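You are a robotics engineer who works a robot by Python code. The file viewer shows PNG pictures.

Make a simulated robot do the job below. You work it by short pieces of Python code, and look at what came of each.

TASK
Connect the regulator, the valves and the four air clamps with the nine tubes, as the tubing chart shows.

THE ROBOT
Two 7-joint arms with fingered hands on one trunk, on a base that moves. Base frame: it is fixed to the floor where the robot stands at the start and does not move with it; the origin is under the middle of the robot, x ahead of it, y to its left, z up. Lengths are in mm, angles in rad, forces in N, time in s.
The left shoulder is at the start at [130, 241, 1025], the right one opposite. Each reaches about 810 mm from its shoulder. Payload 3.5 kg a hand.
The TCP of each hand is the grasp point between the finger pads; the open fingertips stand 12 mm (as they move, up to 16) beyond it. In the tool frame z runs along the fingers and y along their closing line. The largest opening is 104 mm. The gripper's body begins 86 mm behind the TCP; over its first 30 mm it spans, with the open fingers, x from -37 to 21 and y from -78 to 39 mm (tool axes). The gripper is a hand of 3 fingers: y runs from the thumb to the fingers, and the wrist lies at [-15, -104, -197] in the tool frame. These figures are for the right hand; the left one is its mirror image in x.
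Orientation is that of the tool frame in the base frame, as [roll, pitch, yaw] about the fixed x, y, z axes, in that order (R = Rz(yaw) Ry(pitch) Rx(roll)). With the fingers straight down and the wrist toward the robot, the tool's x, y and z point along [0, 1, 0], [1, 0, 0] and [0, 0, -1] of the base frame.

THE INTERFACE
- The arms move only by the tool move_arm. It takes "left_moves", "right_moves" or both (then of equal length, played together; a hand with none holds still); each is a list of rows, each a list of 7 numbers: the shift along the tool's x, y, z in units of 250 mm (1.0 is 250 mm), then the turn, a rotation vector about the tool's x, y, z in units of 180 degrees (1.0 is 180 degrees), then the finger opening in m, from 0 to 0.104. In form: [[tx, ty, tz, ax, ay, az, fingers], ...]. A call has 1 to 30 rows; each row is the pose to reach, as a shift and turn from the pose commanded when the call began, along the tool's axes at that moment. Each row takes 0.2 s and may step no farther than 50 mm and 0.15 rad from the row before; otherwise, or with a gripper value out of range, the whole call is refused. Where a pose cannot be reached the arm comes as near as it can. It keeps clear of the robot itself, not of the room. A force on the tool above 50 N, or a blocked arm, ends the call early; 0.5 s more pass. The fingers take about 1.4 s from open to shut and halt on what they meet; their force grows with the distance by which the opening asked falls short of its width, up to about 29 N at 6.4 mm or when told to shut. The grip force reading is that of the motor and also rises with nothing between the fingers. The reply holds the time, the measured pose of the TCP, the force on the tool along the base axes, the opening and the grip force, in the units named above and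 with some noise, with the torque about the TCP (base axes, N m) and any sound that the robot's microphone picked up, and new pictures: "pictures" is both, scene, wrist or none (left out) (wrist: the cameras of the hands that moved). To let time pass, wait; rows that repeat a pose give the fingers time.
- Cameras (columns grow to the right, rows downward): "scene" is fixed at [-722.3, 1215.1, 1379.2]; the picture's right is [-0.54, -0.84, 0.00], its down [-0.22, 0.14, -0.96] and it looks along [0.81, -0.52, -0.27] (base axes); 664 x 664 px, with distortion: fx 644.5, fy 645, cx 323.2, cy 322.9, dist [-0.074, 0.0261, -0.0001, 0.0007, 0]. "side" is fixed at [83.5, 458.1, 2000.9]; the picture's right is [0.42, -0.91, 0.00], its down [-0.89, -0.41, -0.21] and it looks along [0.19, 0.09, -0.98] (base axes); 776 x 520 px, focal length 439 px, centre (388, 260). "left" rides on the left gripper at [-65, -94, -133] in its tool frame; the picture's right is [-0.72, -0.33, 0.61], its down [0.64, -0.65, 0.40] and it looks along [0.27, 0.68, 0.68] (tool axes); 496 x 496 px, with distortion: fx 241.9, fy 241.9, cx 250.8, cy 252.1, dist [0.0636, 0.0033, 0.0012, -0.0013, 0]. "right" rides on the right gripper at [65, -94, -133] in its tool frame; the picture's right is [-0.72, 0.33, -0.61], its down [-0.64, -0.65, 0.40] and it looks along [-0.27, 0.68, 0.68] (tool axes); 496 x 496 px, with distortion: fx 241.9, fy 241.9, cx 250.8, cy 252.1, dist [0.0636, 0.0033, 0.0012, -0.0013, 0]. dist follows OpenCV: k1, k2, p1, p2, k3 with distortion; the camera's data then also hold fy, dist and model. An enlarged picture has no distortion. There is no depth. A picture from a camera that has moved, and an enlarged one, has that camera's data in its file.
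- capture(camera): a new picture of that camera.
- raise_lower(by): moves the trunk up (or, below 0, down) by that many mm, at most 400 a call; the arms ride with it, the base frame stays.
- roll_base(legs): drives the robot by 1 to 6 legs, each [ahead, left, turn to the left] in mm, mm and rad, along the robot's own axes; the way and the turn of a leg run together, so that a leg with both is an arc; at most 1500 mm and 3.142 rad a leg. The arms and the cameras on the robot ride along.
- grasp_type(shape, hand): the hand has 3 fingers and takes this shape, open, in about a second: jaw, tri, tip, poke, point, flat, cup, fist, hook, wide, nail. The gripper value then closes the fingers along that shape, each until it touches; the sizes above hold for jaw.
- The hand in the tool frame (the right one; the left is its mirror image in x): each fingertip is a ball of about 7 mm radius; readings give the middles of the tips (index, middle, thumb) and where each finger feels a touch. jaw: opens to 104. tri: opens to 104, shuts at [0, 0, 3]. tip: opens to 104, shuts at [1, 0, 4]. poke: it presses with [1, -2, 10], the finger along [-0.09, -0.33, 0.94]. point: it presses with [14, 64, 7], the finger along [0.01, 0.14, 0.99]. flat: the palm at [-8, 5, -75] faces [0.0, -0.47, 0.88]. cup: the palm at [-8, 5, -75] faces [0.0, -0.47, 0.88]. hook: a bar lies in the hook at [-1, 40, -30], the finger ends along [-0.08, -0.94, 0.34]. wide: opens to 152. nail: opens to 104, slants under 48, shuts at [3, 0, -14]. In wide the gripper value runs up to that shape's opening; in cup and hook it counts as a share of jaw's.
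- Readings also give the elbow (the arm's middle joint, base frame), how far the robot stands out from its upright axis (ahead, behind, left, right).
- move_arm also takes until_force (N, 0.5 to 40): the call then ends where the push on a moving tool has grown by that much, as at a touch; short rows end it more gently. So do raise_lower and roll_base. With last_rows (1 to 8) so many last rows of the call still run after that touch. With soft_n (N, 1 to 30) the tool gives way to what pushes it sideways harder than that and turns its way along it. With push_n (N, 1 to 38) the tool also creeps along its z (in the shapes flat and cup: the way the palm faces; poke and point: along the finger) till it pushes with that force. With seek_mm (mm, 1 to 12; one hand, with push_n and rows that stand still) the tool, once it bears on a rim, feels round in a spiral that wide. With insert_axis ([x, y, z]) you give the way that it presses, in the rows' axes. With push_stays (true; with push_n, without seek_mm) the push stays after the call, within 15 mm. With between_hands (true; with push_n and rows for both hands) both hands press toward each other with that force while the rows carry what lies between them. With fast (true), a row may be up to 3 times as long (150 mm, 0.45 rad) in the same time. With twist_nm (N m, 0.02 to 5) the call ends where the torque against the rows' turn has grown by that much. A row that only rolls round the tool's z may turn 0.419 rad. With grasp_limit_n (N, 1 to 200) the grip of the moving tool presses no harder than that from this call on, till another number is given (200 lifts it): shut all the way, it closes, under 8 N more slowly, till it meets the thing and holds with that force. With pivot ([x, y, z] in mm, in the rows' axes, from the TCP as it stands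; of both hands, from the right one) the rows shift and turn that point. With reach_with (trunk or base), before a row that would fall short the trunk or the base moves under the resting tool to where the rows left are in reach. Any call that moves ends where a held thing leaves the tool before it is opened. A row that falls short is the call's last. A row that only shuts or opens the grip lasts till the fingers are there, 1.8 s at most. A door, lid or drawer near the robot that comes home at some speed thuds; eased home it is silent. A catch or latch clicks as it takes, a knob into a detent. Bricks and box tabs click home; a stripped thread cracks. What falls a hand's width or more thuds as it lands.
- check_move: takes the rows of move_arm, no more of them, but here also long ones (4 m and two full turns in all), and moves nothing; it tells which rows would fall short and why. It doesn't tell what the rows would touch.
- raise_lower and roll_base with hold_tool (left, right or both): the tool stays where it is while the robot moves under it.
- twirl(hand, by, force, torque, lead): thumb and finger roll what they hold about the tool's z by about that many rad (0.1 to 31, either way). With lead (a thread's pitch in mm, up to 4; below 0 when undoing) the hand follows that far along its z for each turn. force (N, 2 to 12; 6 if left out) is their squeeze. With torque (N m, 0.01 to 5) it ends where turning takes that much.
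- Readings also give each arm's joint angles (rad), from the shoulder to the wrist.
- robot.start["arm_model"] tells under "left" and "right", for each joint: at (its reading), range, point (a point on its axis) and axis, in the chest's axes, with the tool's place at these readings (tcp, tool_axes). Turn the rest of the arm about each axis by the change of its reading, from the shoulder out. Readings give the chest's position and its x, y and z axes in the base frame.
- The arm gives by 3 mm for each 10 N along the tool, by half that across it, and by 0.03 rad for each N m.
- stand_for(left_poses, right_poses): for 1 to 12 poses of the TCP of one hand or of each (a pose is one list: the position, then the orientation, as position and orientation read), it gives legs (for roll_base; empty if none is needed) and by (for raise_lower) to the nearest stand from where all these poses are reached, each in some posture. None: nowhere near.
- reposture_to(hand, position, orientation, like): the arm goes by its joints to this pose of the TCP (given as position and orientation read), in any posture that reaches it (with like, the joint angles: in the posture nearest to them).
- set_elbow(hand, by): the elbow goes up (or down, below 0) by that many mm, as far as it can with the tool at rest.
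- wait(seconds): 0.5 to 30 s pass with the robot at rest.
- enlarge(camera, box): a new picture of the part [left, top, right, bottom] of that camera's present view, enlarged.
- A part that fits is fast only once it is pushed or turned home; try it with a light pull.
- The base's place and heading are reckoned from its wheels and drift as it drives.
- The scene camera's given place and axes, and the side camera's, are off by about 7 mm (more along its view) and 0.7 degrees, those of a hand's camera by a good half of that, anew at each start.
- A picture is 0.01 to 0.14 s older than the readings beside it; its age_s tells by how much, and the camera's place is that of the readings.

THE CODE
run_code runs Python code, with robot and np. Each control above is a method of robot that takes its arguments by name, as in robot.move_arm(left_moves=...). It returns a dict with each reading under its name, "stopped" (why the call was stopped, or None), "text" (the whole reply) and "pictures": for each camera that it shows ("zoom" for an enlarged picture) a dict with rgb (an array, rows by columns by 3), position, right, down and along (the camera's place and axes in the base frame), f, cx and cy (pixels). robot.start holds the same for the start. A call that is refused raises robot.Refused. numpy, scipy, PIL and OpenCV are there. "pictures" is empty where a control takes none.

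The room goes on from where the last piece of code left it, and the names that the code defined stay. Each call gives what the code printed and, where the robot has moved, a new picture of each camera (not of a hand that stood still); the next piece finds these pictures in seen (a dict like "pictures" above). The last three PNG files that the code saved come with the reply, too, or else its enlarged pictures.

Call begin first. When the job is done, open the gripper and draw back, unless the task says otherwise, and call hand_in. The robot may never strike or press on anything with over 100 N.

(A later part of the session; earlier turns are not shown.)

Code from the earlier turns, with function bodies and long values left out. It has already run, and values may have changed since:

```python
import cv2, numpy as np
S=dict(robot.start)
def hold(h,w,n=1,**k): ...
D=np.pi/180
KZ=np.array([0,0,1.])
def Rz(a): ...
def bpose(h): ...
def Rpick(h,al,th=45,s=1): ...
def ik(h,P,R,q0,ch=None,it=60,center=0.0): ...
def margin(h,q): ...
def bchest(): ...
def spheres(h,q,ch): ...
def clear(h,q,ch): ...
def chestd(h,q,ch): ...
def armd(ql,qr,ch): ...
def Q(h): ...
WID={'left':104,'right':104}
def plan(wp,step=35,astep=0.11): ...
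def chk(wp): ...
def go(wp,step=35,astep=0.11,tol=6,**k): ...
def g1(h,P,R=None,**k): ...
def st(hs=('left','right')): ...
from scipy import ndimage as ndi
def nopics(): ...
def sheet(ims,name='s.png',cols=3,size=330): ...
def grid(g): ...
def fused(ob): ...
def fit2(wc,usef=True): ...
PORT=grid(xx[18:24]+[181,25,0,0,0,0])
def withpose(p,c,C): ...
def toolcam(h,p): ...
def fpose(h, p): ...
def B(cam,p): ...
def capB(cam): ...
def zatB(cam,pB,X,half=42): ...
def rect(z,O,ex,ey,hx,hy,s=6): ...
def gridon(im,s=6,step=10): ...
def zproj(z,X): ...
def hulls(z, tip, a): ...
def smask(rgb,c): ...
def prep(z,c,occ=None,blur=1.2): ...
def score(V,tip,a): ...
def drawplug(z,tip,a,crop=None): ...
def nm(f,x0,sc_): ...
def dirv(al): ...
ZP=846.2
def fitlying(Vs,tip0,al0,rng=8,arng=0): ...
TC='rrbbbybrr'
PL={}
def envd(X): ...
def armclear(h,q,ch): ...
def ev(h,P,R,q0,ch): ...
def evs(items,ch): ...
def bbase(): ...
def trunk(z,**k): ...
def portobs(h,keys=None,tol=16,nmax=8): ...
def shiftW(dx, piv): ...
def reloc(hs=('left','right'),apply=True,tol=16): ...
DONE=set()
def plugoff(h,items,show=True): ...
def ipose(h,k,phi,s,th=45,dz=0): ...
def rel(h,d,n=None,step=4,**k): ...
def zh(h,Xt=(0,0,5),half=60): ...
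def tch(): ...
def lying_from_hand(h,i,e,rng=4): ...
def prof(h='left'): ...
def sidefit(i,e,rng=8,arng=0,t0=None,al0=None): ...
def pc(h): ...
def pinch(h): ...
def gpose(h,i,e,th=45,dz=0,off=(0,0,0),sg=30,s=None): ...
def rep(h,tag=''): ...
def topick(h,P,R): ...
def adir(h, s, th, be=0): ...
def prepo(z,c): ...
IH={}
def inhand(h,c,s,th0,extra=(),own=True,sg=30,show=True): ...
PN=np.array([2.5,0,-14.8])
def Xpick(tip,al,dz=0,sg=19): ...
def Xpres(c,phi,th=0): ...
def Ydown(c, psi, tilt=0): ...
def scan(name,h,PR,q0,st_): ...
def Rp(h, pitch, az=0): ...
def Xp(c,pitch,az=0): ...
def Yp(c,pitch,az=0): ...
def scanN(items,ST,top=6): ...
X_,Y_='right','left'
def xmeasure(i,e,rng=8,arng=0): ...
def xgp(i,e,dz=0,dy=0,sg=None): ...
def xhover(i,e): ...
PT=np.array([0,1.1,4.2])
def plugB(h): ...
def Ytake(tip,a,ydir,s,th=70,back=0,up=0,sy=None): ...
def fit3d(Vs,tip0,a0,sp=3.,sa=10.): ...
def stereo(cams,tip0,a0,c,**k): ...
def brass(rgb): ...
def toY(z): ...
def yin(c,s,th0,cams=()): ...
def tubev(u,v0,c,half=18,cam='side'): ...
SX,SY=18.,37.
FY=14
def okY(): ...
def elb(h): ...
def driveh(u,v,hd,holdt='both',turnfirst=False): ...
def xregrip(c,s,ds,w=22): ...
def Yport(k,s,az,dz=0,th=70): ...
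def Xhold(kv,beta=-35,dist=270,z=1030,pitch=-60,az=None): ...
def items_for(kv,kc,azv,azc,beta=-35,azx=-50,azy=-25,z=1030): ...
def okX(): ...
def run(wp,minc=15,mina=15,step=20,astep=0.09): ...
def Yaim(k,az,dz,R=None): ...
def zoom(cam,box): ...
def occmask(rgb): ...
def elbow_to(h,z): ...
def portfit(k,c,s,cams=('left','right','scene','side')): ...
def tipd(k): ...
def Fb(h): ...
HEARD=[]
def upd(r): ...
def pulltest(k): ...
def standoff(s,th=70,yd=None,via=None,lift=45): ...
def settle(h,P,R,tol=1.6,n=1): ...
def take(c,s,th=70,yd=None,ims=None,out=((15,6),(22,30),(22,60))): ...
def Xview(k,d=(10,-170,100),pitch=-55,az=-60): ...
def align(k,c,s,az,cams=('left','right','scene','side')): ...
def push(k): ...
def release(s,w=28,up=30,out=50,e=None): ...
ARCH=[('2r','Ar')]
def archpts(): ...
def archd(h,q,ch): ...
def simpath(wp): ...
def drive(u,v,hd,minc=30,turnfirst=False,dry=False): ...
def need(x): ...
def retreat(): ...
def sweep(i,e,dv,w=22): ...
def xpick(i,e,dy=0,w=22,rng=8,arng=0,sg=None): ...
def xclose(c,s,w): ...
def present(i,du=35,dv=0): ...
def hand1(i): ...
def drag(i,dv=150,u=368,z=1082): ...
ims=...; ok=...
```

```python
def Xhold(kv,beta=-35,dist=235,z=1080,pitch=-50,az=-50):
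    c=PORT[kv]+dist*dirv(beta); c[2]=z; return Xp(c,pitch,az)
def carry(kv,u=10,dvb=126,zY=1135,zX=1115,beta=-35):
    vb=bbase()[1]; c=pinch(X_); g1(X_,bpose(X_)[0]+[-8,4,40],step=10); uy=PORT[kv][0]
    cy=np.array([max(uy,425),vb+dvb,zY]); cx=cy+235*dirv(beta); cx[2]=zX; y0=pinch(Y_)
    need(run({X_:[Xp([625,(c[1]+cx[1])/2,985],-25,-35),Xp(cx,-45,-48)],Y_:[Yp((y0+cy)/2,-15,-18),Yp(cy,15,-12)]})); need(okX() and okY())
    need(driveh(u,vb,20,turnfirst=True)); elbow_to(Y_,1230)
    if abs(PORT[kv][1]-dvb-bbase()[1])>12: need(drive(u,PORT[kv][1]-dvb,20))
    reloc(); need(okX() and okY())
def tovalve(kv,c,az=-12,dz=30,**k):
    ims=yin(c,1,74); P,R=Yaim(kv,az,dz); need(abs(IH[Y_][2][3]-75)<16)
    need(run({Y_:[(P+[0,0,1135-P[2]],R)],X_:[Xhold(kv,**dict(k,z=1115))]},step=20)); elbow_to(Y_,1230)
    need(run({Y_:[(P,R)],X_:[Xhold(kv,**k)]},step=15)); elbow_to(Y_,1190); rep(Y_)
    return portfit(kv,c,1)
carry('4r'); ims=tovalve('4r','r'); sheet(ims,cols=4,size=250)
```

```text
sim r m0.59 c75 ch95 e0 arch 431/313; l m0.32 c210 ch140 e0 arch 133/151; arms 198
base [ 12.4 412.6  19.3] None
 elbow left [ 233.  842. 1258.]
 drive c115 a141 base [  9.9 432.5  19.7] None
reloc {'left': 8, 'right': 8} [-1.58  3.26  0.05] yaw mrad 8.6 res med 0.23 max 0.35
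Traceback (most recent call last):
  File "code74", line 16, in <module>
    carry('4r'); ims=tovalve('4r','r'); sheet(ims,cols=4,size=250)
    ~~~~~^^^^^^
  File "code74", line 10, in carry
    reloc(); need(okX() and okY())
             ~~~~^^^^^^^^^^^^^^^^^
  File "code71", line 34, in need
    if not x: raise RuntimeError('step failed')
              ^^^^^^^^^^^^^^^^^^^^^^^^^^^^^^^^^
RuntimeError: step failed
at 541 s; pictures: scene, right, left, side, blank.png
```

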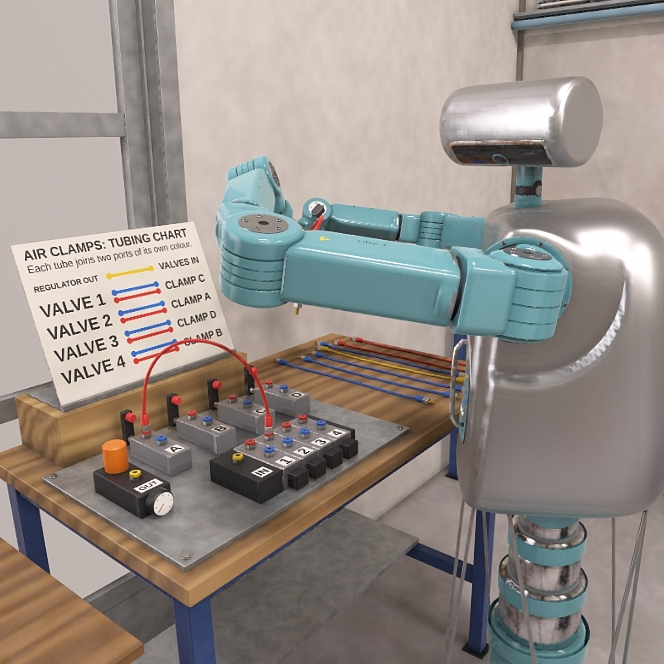

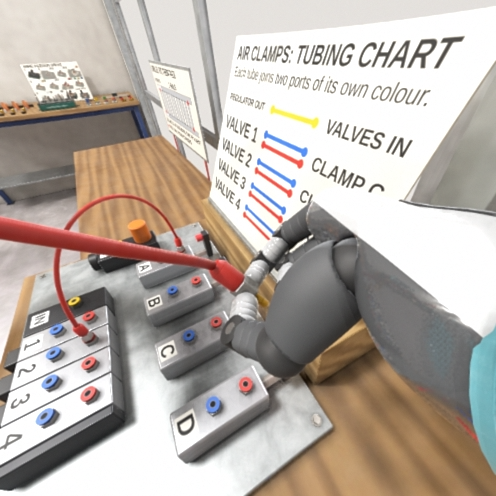

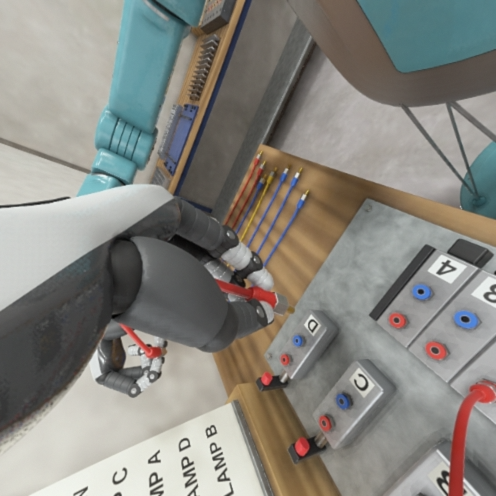

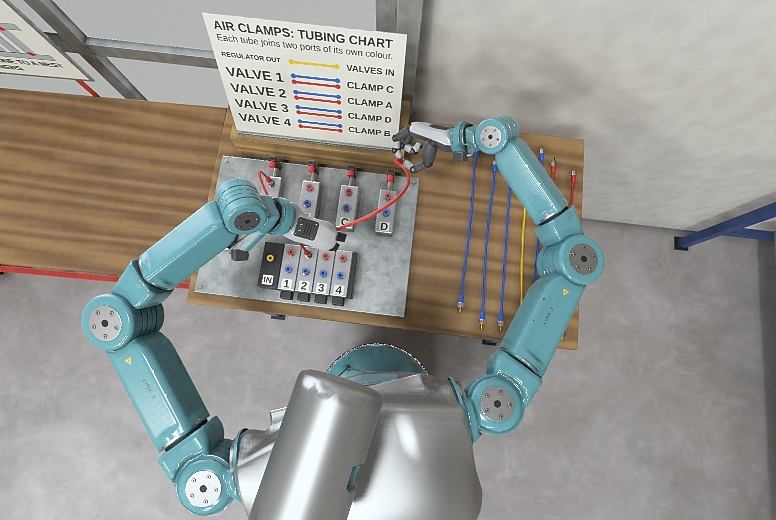

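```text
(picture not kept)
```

```python
rep(X_); rep(Y_); upd(robot.wait(seconds=0.5)); rep(X_); rep(Y_); print(okX(),okY())
sheet(inhand(X_,'r',-1,0,sg=SX)+yin('r',1,80),size=300)
```

```text
t 540.6 pinch [ 628.4  429.8 1115.2] F [0.5, 1.1, -0.1] w 7.2 g 28.8 [4.4, 8.6, -13.5]  [2.2, -12.6, -14.9] T [[2.7, 5.6, -11.9], None, [1.7, -7.9, -13.9]]
 t 540.6 pinch [ 433.5  563.8 1135.9] F [-0.3, -0.2, 0.1] w 4.3 g 14.4 [-9.8, 10.3, 4.1] [9.8, 4.5, 3.0] [0.7, -9.0, 2.0] T [[-7.4, 7.8, 3.1], [4.5, 5.0, 1.4], [-0.2, -3.8, 2.8]]
 t 541.5 pinch [ 629.8  428.8 1113.8] F [1.4, 0.0, 0.4] w 7.2 g 29.0 [4.4, 8.6, -13.5]  [2.2, -12.6, -14.9] T [[2.2, 5.4, -11.7], None, [3.0, -8.7, -14.2]]
 t 541.5 pinch [ 431.4  563.9 1134. ] F [-0.9, -0.7, -0.4] w 4.3 g 14.2 [-9.8, 10.3, 4.1] [9.8, 4.5, 3.0] [0.7, -9.0, 2.0] T [[-6.3, 8.0, 4.1], [4.6, 5.4, 2.5], [0.0, -4.1, 3.6]]
True False
 inhand right s 17.3 out 3.9 y 0.1 th -2.5 be 1.3 score [388]
 inhand left s 34.1 out -2.9 y 0.6 th 83.6 be -2.8 score [218]
at 541 s; pictures: scene, side, blank.png, s.png
```

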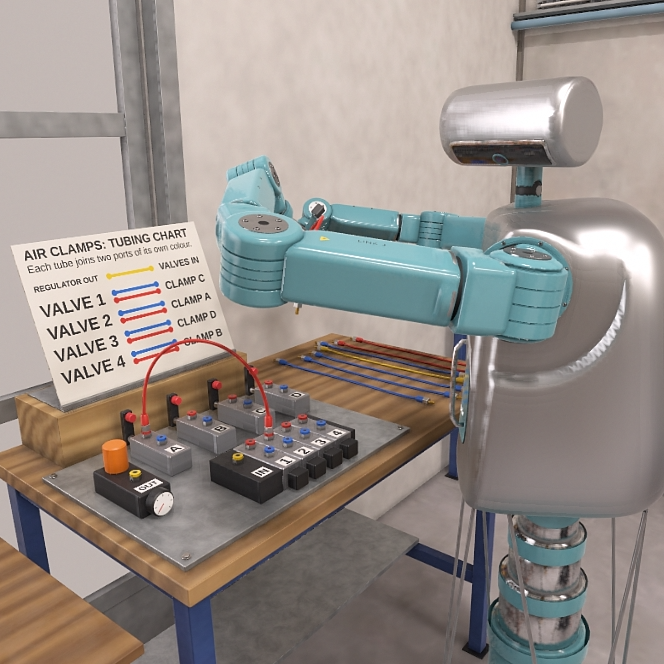

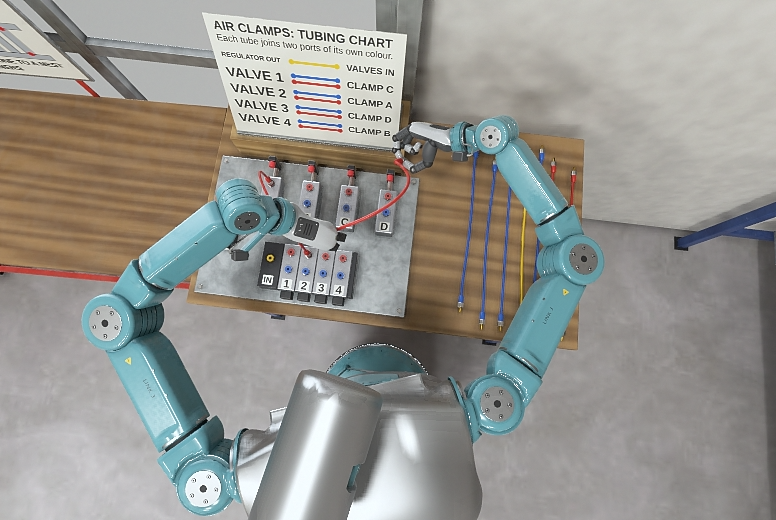

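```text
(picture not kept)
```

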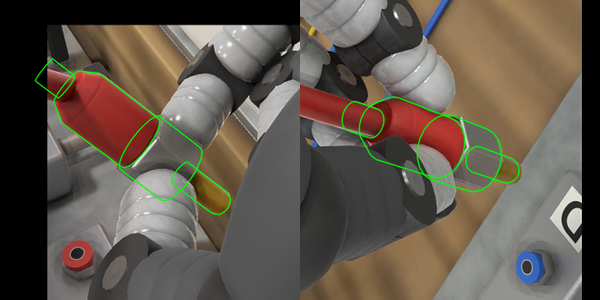

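```python
def okY():
    t=S.get(Y_+'_touch'); f=S[Y_+'_fingertips']
    return bool(t) and all(x is not None for x in t) and (f[0][1]+f[1][1])/2-f[2][1]>14
ims=tovalve('4r','r'); sheet(ims,cols=4,size=250)
```

```text
inhand left s 34.1 out -2.9 y 0.6 th 83.7 be -2.7 score [218]
  sim l m0.62 c253 ch102 e0 arch 206/136; r m0.65 c115 ch179 e0 arch 440/298; arms 205
 elbow left [ 243.  835. 1255.]
  sim l m0.68 c88 ch105 e0 arch 54/39; r m0.64 c102 ch179 e0 arch 434/298; arms 199
 elbow left [ 236.  840. 1188.]
 t 546.0 pinch [441.2 555.5 967.5] F [-0.5, -0.2, 0.4] w 4.2 g 14.0 [-9.8, 10.3, 4.1] [9.9, 4.5, 2.8] [0.9, -7.7, 1.8] T [[-6.5, 8.2, 4.3], [4.9, 4.8, 2.6], [1.0, -2.2, 3.2]]
 portfit 4r tip-port [ 3.4 -1.7 31.4] tilt [ 3.7 -1.9] s 34.2 [0.6 2.5] [('left', True), ('right', True), ('scene', True)] [209, 103, 285]
at 546 s; pictures: scene, right, left, side, blank.png, s.png
```

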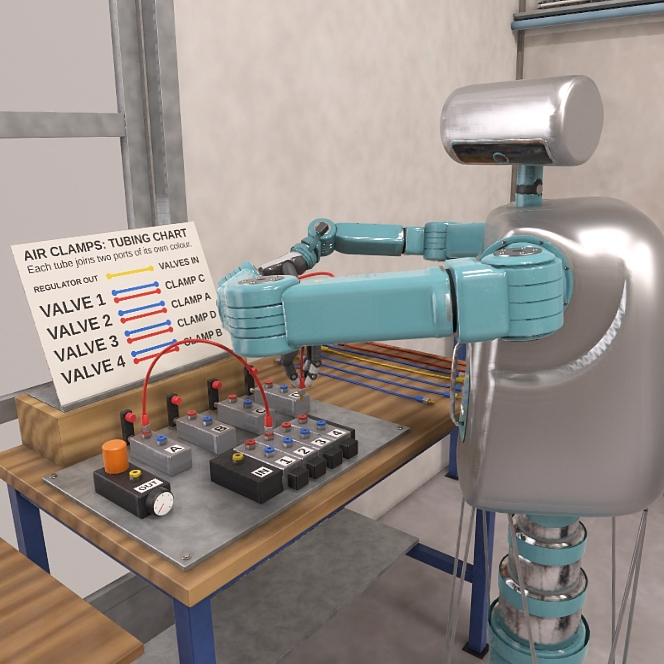

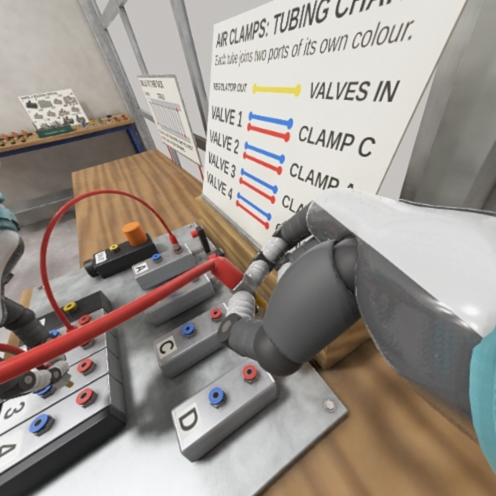

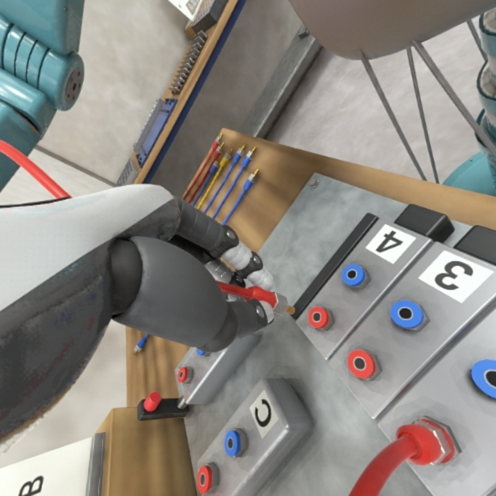

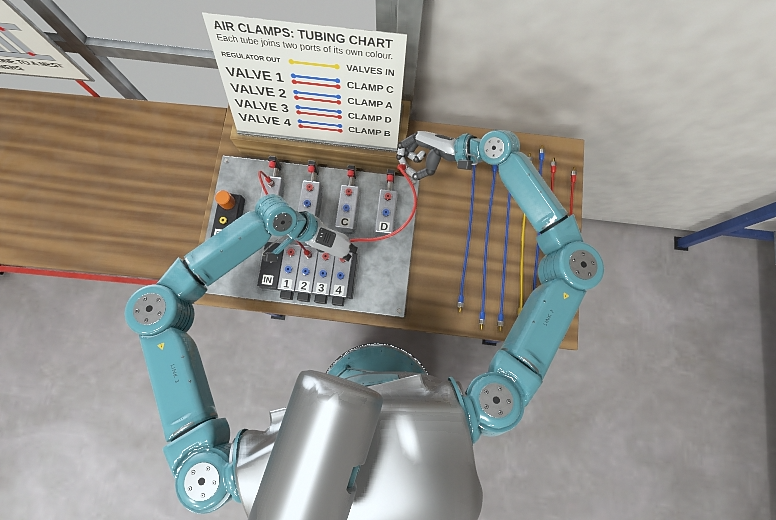

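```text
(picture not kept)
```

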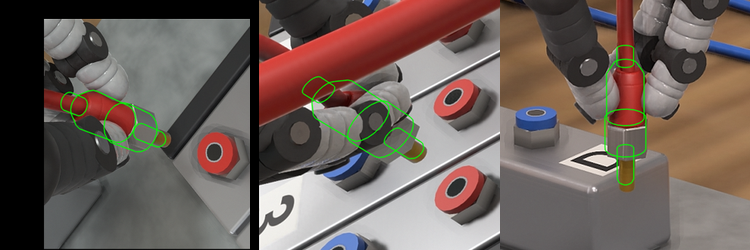

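```python
P,R=bpose(Y_); c=P+R@[0,10,-50]
sheet([zatB('side',capB('side'),c,44)['rgb'],zatB('scene',capB('scene'),c,45)['rgb'],zatB(X_,capB(X_),P+R@[0,10,-25],70)['rgb']],size=340)
```

```text
at 546 s; pictures: blank.png, s.png
```

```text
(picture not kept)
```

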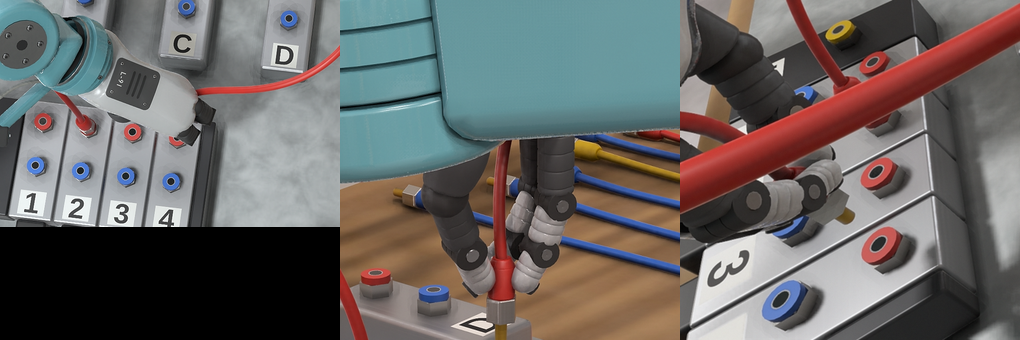

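```python
def pulltest(k):
    for i in range(14):
        F=Fb(Y_)[2]
        if F<-2.2: break
        rel(Y_,[0,0,2.5 if F>6 else 1.0],n=1)
    upd(robot.wait(seconds=0.5)); F=Fb(Y_)[2]; d=tipd(k)[2]; print(' pull %.1f N, tip depth %.1f'%(F,d)); rel(Y_,[0,0,-2],n=1); return F<-1.5 and d<-10.5
def insert(k,c,s,az,rel_=True,**kw):
    ims=align(k,c,s,az); ok=False
    if np.hypot(*tipd(k)[:2])<1.6 and push(k):
        ok=pulltest(k)
        if ok:
            DONE.add(k); print(' SEATED',k)
            if rel_: ok=release(s,**kw)
    ims.append(zatB('scene',capB('scene'),PORT[k]+[0,0,20],26)['rgb']); return ok,ims
ok,ims=insert('4r','r',1,-12); print(ok); sheet(ims,cols=5,size=200)
```

```text
portfit 4r tip-port [-1.3  0.7 10.9] tilt [-2.6  2.2] s 36.3 [2.7 2.3] [('left', False), ('scene', True)] [205, 329]
 portfit 4r tip-port [ 0.1 -1.3 13.2] tilt [-3.7  3.1] s 36.1 [3.3 1.9] [('left', True), ('scene', True)] [210, 329]
 portfit 4r tip-port [ 1.  -0.3 13. ] tilt [ 1.  -0.5] s 36.4 [2.6 1.1] [('left', True), ('scene', True)] [207, 320]
 entry None [-0.5 -0.8 -4.6] [-1.5 -0.2  3. ]
  HEARD snap
 push depth/N -7/3 -7/5 -8/7 -10/10 -12/11 -12/12 -14/9 -15/10 -16/13 [-0.6  1.7 12.9]
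 pull -1.6 N, tip depth -13.2
 SEATED 4r
True
at 564 s; pictures: scene, left, side, blank.png, s.png
```

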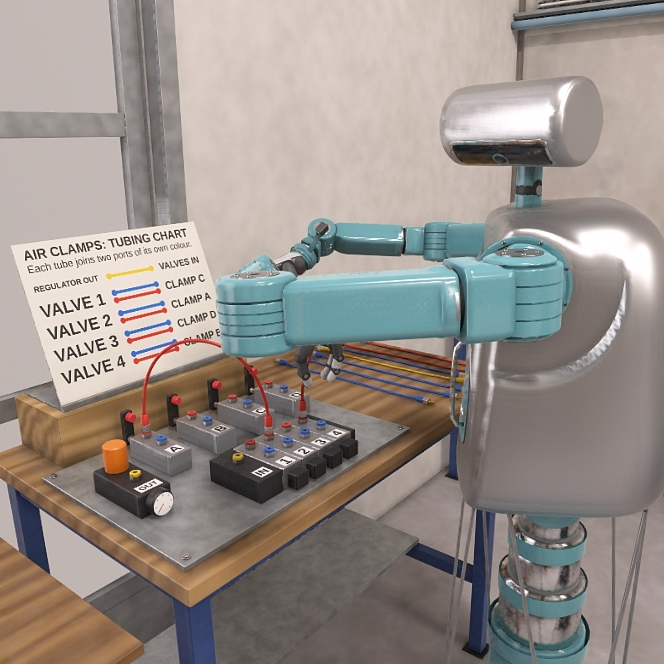

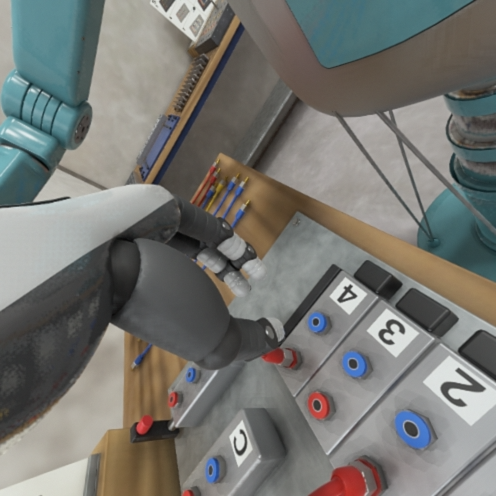

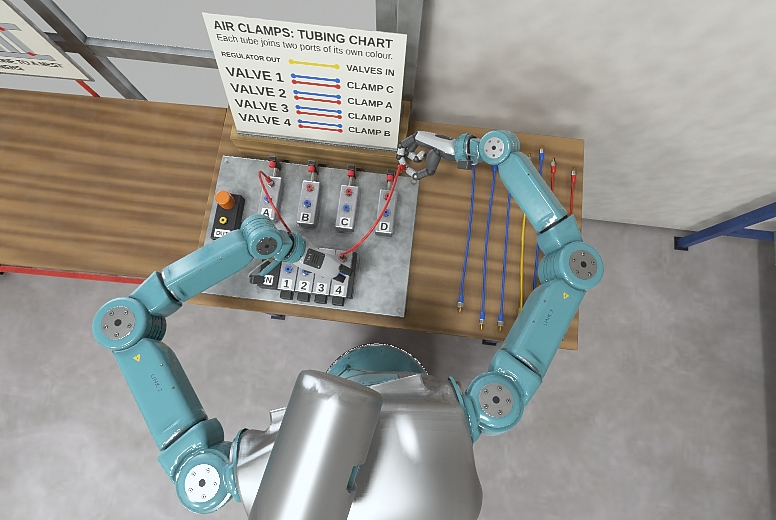

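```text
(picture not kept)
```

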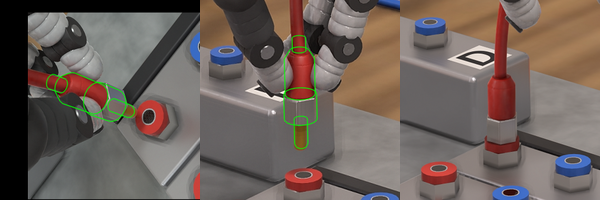

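```python
def tostand2(kv,dvb=-112,u=75,hd=0,zY=1215):
    c=pinch(Y_); WID[Y_]=32; v=PORT[kv][1]
    need(run({Y_:[Yp([c[0]-8,c[1]+5,1150],18,-12),Yp([420,v+10,zY-15],15,-12),Yp([505,v+15,zY],12,-15)]},step=30)); need(driveh(u,v+dvb,hd)); reloc(); need(okX())
tostand2('4r'); ims=inhand(X_,'r',-1,0,sg=SX); print(plugB(X_)); tip,a=plugB(X_)
ims+=[zatB('side',capB('side'),tip-60*a,44)['rgb']]; sheet(ims,size=330); st()
```

```text
sim l m0.37 c143 ch68 e0 arch 129/86; arms 206
base [ 74.9 445.8   1. ] None
reloc {'left': 8, 'right': 8} [ 0.57 -3.58 -0.03] yaw mrad -6.4 res med 0.53 max 0.81
 inhand right s 17.6 out 3.8 y -0.1 th -0.3 be 0.4 score [395]
(array([ 635.53,  416.43, 1064.23]), array([ 0.42, -0.49, -0.76]))
left [ 503.9  572.6 1220.5] F [-0.8, 0.0, 0.3] w 31.6 g 0.1 q [ 2.08  0.8  -1.41  1.72  2.26 -1.36 -0.87] m0.60 c309
right [ 623.8  430.3 1068.6] F [-0.7, 0.3, 0.0] w 7.0 g 28.9 q [ 1.49  0.5  -1.32  1.21  2.19 -0.98  0.07] m0.67 c101
at 572 s; pictures: scene, right, left, side, blank.png, s.png
```

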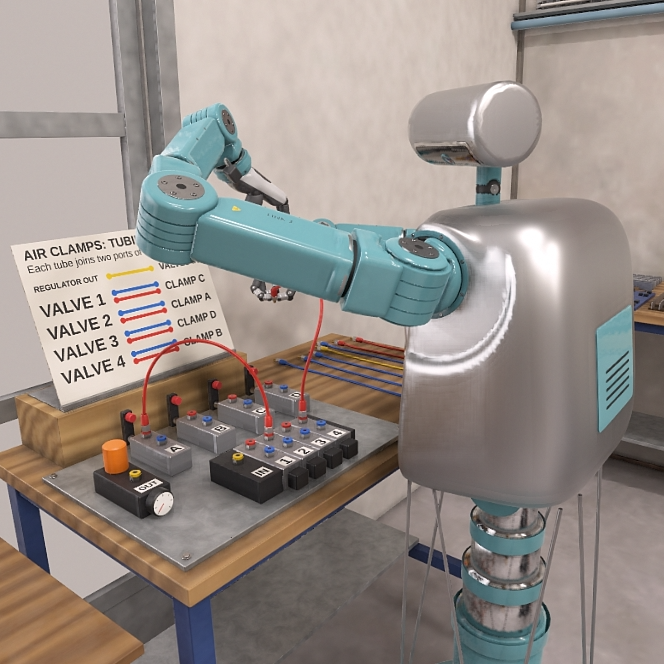

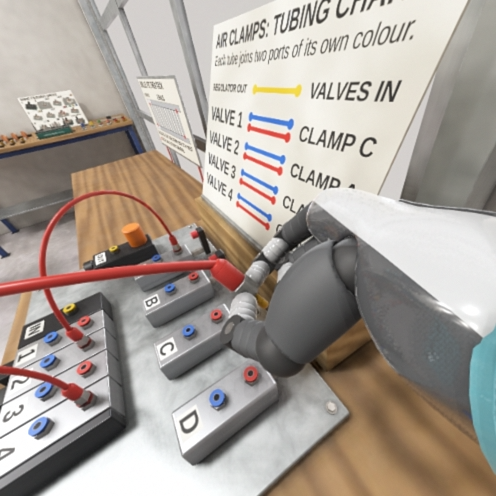

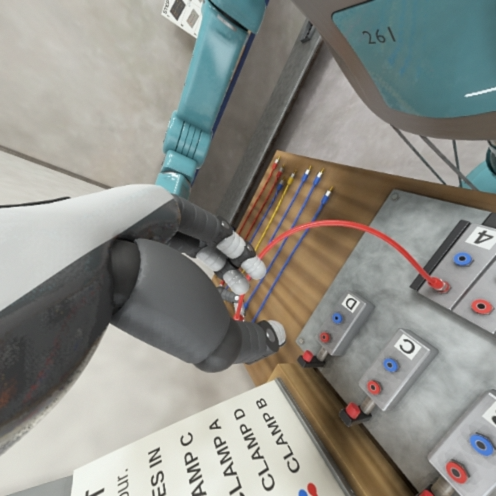

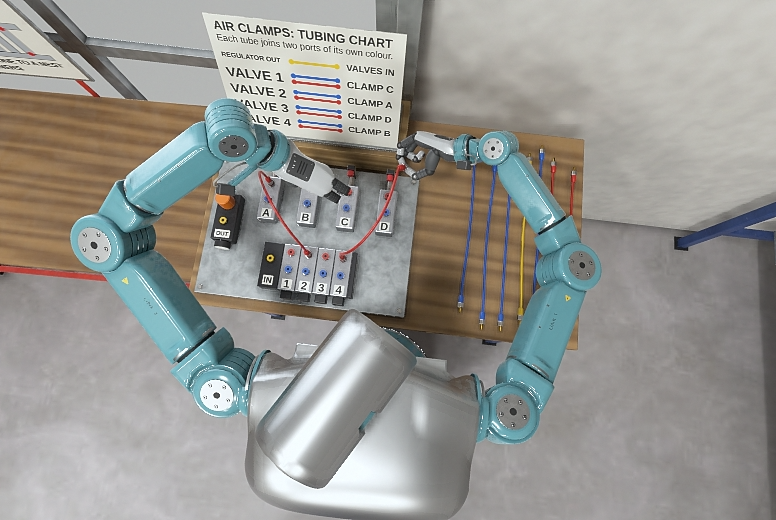

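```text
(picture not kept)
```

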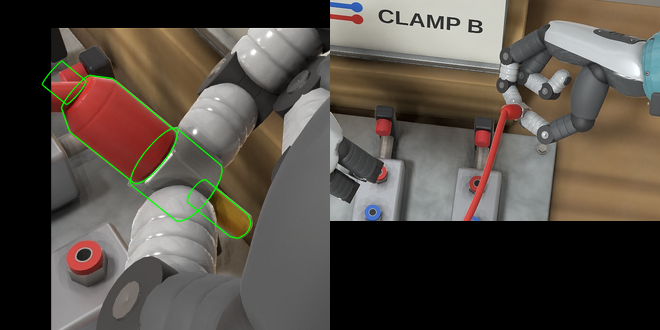

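```python
def tubedir(c,cams=('right','side','left'),L=45):
    tip,a=plugB(X_); b=tip-47*a; Ms=[]
    for cam in cams:
        z=zatB(cam,capB(cam),b-15*a,95 if cam==X_ else 44)
        if z is not None: Ms.append((z,cv2.GaussianBlur(smask(z['rgb'],c).astype(np.float32),(0,0),2)))
    bst=(-1,)
    for azd in range(60,300,6):
        for el in range(-12,90,6):
            d=dirv(azd)*np.cos(el*D)+KZ*np.sin(el*D); X=b+np.outer(np.arange(10,L,4),d); s=0
            for z,m in Ms:
                uv=zproj(z,X); s+=ndi.map_coordinates(m,[uv[:,1],uv[:,0]],order=1).mean()
            if s>bst[0]: bst=(s,azd,el,d)
    d=bst[3]; k=d+a*(-(d@a)); print(' tube leaves az %d el %d (score %.1f of %d); kink %.0f toward az %.0f'%(bst[1],bst[2],bst[0],len(Ms),np.arccos(-d@a)/D,np.arctan2(k[1],k[0])/D%360)); return d
tubedir('r')
need(run({X_:[Xhold('4r',-43,275,1085,-45,-43)]},step=12)); inhand(X_,'r',-1,0,sg=SX); d=tubedir('r'); nopics()
```

```text
tube leaves az 180 el 24 (score 3.0 of 3); kink 46 toward az 209
  sim r m0.68 c108 ch133 e0 arch 459/319; arms 230
 inhand right s 17.2 out 3.9 y -0.0 th -0.6 be 0.2 score [392]
 tube leaves az 150 el 24 (score 2.9 of 3); kink 23 toward az 178
at 574 s; pictures: scene, right, side, blank.png
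```

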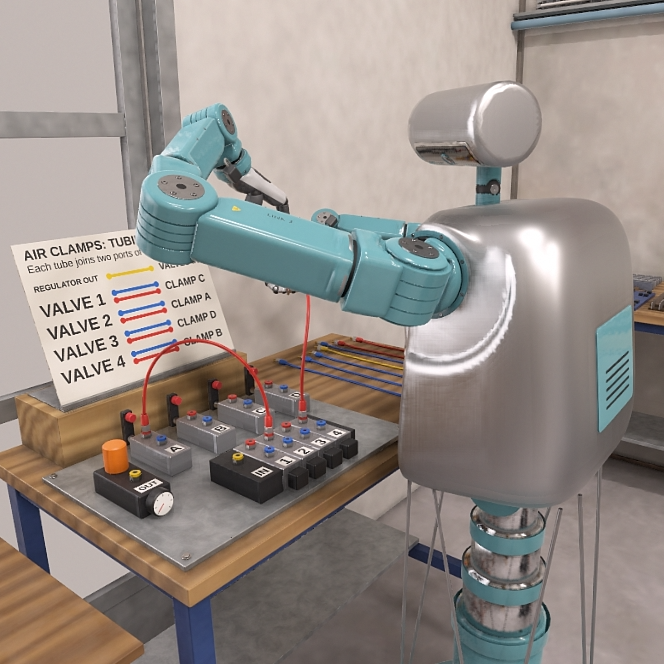

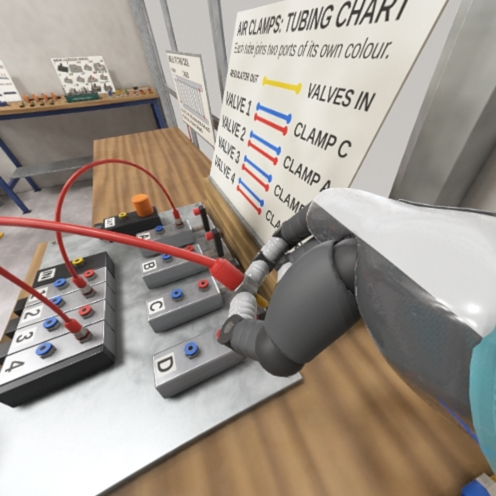

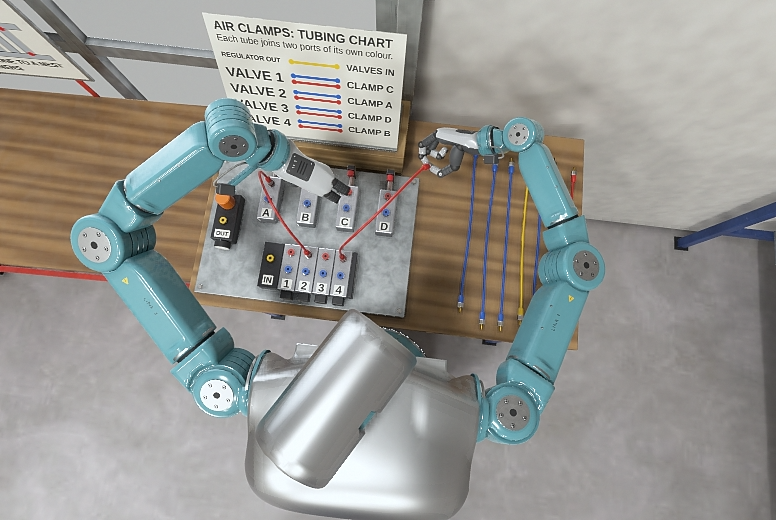

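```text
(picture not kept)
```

```python
def hand2(c,azy=-18,th=75):
    yd=dirv(azy-90); need(standoff(-1,th,yd=yd,lift=30)); ok,ims=take(c,-1,th,yd=yd,out=((10,6),(28,22)))
    if ok:
        PX,RX=bpose(X_); run({X_:[(PX+[-15,-50,0],RX)]},mina=-5)
    IH[Y_]=(PT+36*adir(Y_,-1,th+4),adir(Y_,-1,th+4),None)
    return ok,ims
def toclamp(kv,kc,c,az,zs=1100,xv=None,dz=30):
    y0=pinch(Y_); b0=np.arctan2(*(y0-PORT[kv])[1::-1])/D; b1=np.arctan2(*(PORT[kc]-PORT[kv])[1::-1])/D; P,R=Yaim(kc,az,dz); wps=[]
    for t,dist in((0.35,245),(0.7,232)):
        p=PORT[kv]+dist*dirv(b0+(b1-b0)*t); p[2]=zs; wps.append(Yp(p,20*(1-t)-10*t,-18+(az+18)*t))
    need(run({Y_:wps+[(np.r_[P[:2],zs-10],R)]},mina=0)); elbow_to(Y_,1230); need(okY())
    need(run({Y_:[(P,R)]},step=12,minc=5)); run({X_:[xv or Xview(kc)]}); elbow_to(Y_,1200); rep(Y_)
    return portfit(kc,c,-1)
ok,ims=hand2('r')
if ok:
    ims+=toclamp('4r','Br','r',10); ok,im=insert('Br','r',-1,10); ims+=im
    if ok: ARCH.append(('4r','Br'))
print(ok); sheet(ims,cols=5,size=200)
```

```text
sim l m0.62 c199 ch114 e0 arch 127/176; arms 88
 stereo shift [-1.  -1.9  2.2] turn 2.6 a [ 0.53 -0.45 -0.72] score [384, 244]
 approach None [ 0.2 -1.8 -0.5] None
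shut t 581.6 pinch [ 624.6  381.5 1098.3] F [0.7, -0.8, 0.0] w 6.0 g 8.8 [-8.4, 6.8, 3.9] [9.6, 9.8, 4.3] [-0.3, -13.5, 3.1] T [[-3.7, 4.1, 3.5], [4.5, 6.8, 7.8], [0.1, -6.5, 2.7]]
off t 585.1 pinch [ 624.8  381.5 1098.4] F [-0.6, -0.1, 1.1] w 6.1 g 9.6 [-7.8, 6.9, 3.6] [9.3, 9.1, 4.4] [-0.1, -13.0, 3.3] T [[-4.5, 4.3, 3.0], [5.9, 6.0, 4.6], [1.3, -7.9, 1.9]]
  sim r m0.61 c138 ch132 e0 arch 510/391; arms 75
  sim l m0.43 c114 ch100 e0 arch 112/76; arms 90
 elbow left [ 382.  857. 1249.]
  sim l m0.56 c67 ch154 e0 arch 72/28; arms 312
  sim r m0.66 c56 ch112 e0 arch 338/229; arms 121
 elbow left [ 382.  862. 1190.]
 t 595.2 pinch [618.2 671.7 968.5] F [-0.2, 0.9, -0.5] w 6.1 g 9.7 [-9.0, 5.5, 4.1] [10.1, 9.1, 3.3] [0.4, -13.1, 1.5] T [[-4.0, 3.9, 3.1], [5.7, 6.1, 4.0], [-0.2, -6.3, 2.0]]
 portfit Br tip-port [ 1.9  0.1 28.6] tilt [3.  0.1] s 38.0 [ 0.8 -0.1] [('left', True), ('scene', True), ('side', True)] [109, 248, 100]
 portfit Br tip-port [-0.4 -0.1 13.6] tilt [ 0.2 -0.1] s 38.4 [ 1.  -0.4] [('left', False), ('scene', True), ('side', False)] [102, 248, 94]
 entry None [ 1.6 -0.5 -6.2] [ 1.5 -1.9  2.9]
 push depth/N -6/4 -8/3 -9/6 -10/9 -11/11 -12/12 -13/15 -13/16 -14/19 -15/22 [-1.2 -1.  21.7]
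False
at 604 s; pictures: scene, right, left, side, blank.png, s.png
```

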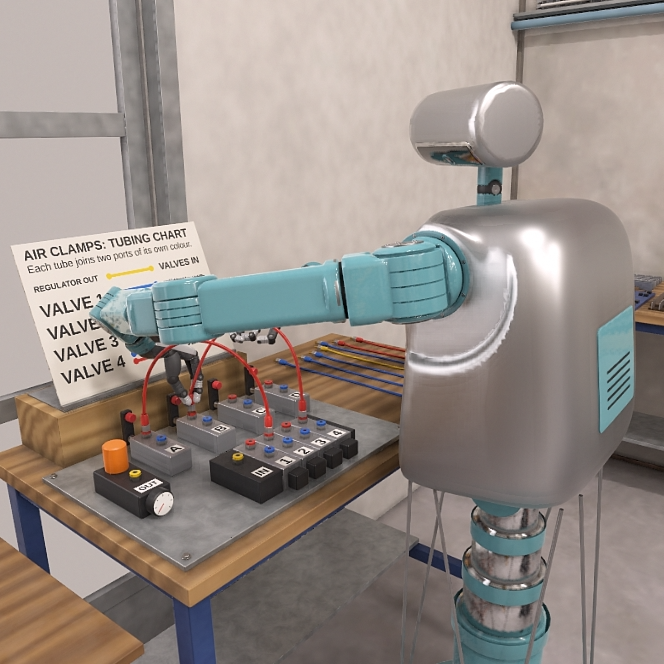

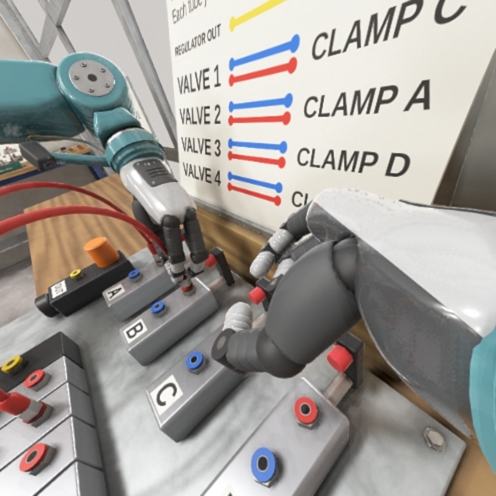

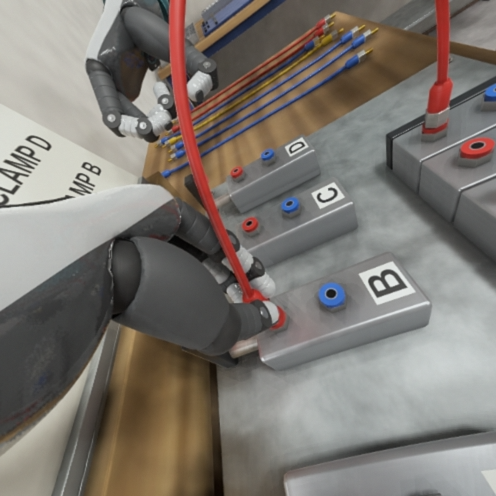

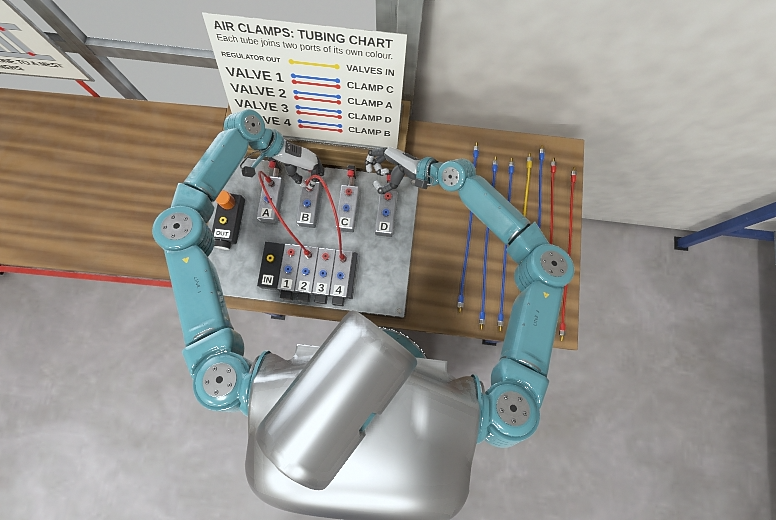

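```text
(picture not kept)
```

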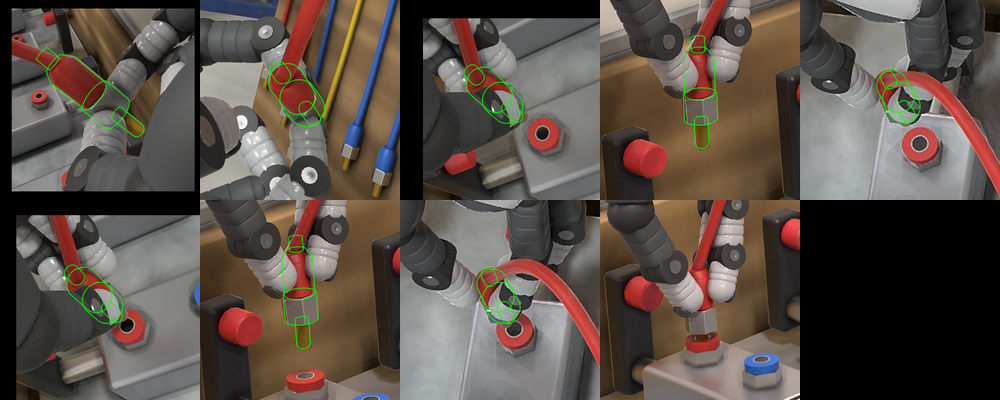

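```python
rep(Y_); print(S['left_ft_torque']); rel(Y_,[0,0,8],step=3); rep(Y_)
def seatfit(k,c,cams=('scene','right','left')):
    Vs=[]
    for cam in cams:
        z=zatB(cam,capB(cam),PORT[k]+[0,0,15],{'scene':26,'right':42,'left':50,'side':44}[cam])
        if z is not None: Vs.append(z)
    return [drawplug(z,PORT[k]-[0,0,14],-KZ,30) for z in Vs]
sheet(seatfit('Br','r'),size=340)
```

```text
t 603.6 pinch [619.3 668.8 925.3] F [-0.8, -1.3, 21.7] w 6.1 g 13.9 [-9.0, 5.5, 4.1] [8.3, 8.8, 3.3] [-2.1, -11.2, 1.9] T [[-4.9, 4.3, 2.9], [6.2, 6.2, 9.0], [-0.7, -5.8, 1.0]]
[-0.06, -0.1, 0.01]
 t 604.4 pinch [619.3 669.4 925.8] F [0.3, -1.8, 8.7] w 6.2 g 14.1 [-9.0, 5.5, 4.1] [8.3, 8.8, 3.3] [-2.1, -11.2, 1.9] T [[-4.6, 4.0, 3.1], [6.2, 6.7, 8.8], [-1.3, -5.6, 2.6]]
at 604 s; pictures: scene, side, blank.png, s.png
```

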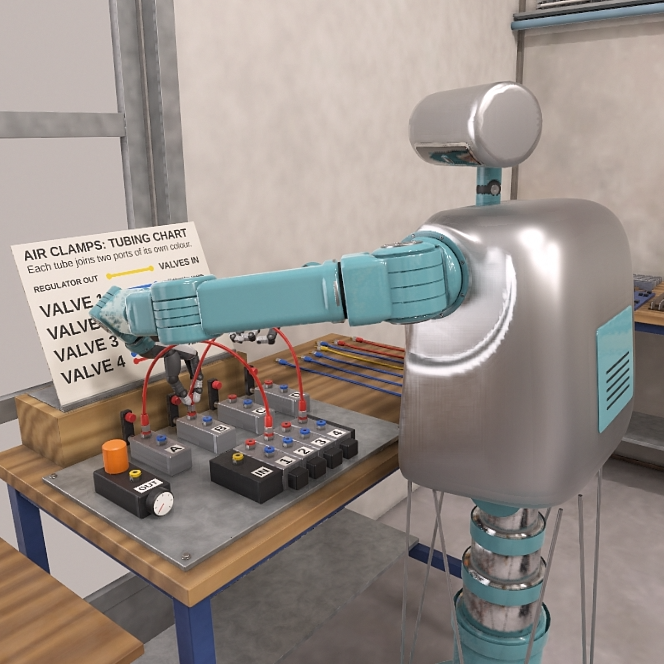

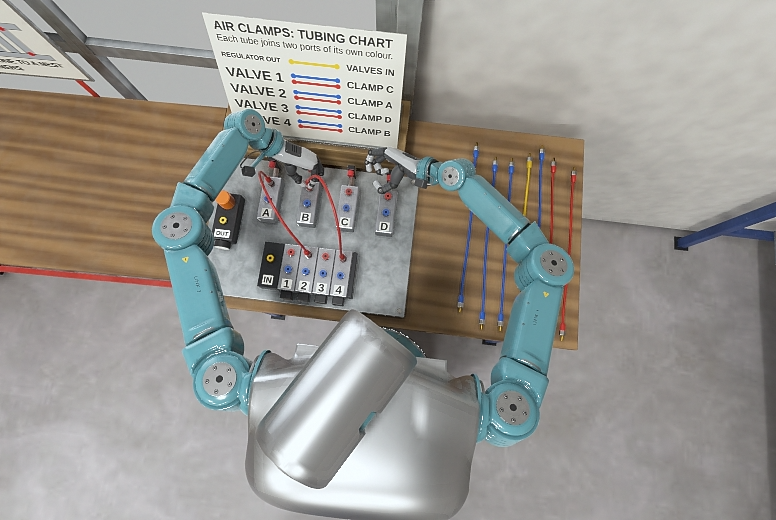

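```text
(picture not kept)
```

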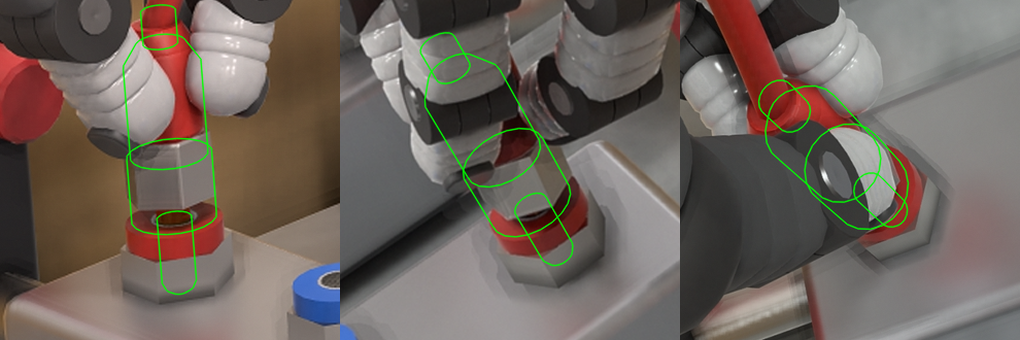

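```python
def wiggle(k,F=15,amp=1.5):
    n0=len(HEARD)
    for i in range(8):
        f=Fb(Y_)[2]
        if f>F-1.5: break
        rel(Y_,[0,0,-min(3,(F-f)/1.7)],n=1)
    for d in([0,-1],[1,1],[-1,1],[-1,-1],[1,0]):
        if len(HEARD)>n0: break
        rel(Y_,[d[0]*amp,d[1]*amp,0],n=1); print('  ',d,tipd(k).round(1),Fb(Y_).round(1))
    return len(HEARD)>n0
print(wiggle('Br')); rep(Y_); sheet(seatfit('Br','r',('scene','right')),size=300)
```

```text
[0, -1] [  1.8  -3.5 -15.2] [-1.6  0.9 15.6]
   [1, 1] [  1.8  -3.4 -15.2] [-3.1 -1.5 14.9]
   [-1, 1] [  1.8  -3.3 -15.2] [-1.6 -0.4 15.3]
   [-1, -1] [  1.3  -3.6 -15.2] [ 2.   0.3 14.9]
   [1, 0] [  1.6  -3.3 -15.3] [-1.7  1.3 15.6]
False
 t 607.4 pinch [619.1 668.9 925.1] F [-2.0, 0.7, 15.6] w 6.4 g 13.9 [-9.0, 5.5, 4.1] [8.5, 8.1, 2.8] [-2.1, -11.2, 1.9] T [[-5.1, 4.1, 2.6], [6.4, 5.4, 8.9], [-0.9, -6.3, 1.6]]
at 607 s; pictures: scene, side, blank.png, s.png
```

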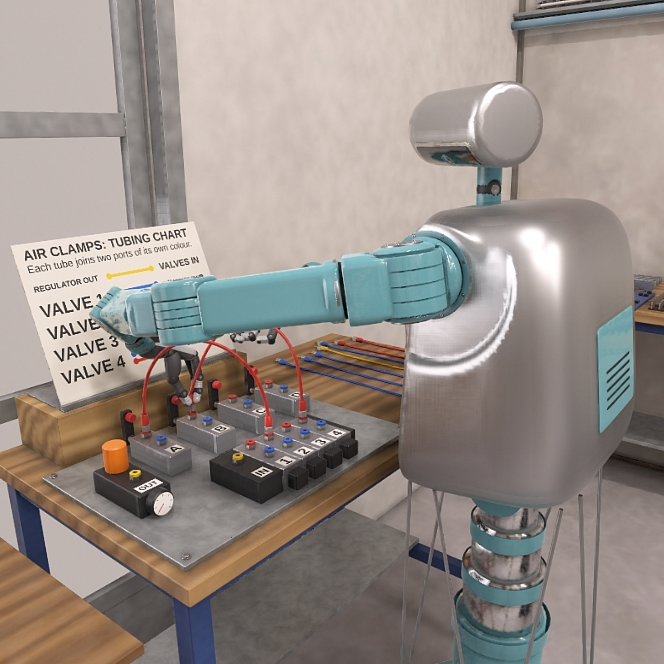

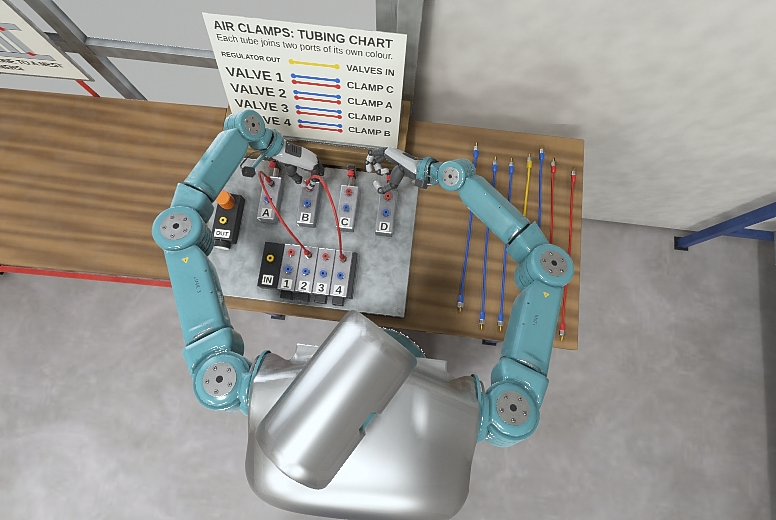

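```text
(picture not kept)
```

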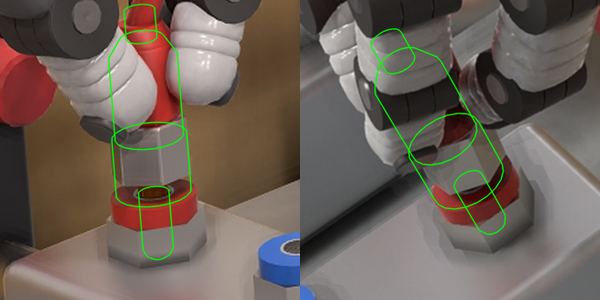

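```python
def push2(k,fmax=17):
    n0=len(HEARD); log=[]
    for i in range(16):
        F=Fb(Y_); rel(Y_,[np.clip(F[0]*0.25,-.7,.7) if abs(F[0])>1.5 else 0,np.clip(F[1]*0.25,-.7,.7) if abs(F[1])>1.5 else 0,-2],n=1); F=Fb(Y_); log.append('%.0f/%.0f'%(tipd(k)[2],F[2]))
        if (len(HEARD)>n0 and F[2]>11.5) or F[2]>fmax or not okY(): break
    print(' push depth/N',*log,F.round(1),S['left_ft_torque']); return len(HEARD)>n0
def regripY(k,s,az,depth=11,th=87,sy=39):
    for i in range(10):
        f=Fb(Y_)[2]
        if f<1.5: break
        rel(Y_,[0,0,min(4,f/1.8)],n=1)
    WID[Y_]=22; hold(Y_,22,2); P,R=Yp(PORT[k]+[0,0,sy-depth],s*(90-th),az); g1(Y_,P,R,step=3,astep=0.05)
    WID[Y_]=0; hold(Y_,0,2,grasp_limit_n=8); hold(Y_,0,2,grasp_limit_n=FY); P,R=bpose(Y_); IH[Y_]=(R.T@(PORT[k]-[0,0,depth]-P),R.T@-KZ,None); rep(Y_,'regrip')
regripY('Br',-1,10); ok=okY() and push2('Br'); print(ok)
if ok and pulltest('Br'): DONE.add('Br'); ARCH.append(('4r','Br')); print(release(-1))
sheet(seatfit('Br','r',('scene','right')),size=300)
```

```text
regrip t 613.5 pinch [616.1 671.8 928.7] F [-2.9, -1.4, -0.2] w 0.2 g 13.4 [-6.1, -4.0, 2.0] [9.5, 12.9, 4.9] [-0.1, -9.9, 2.7] T [[-2.9, -3.0, -0.1], [7.1, 8.3, 4.7], [0.8, -4.7, 3.2]]
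 push depth/N -11/3 [-1.2  0.8  3. ] [0.01, -0.03, -0.04]
False
at 614 s; pictures: scene, left, side, blank.png, s.png
```

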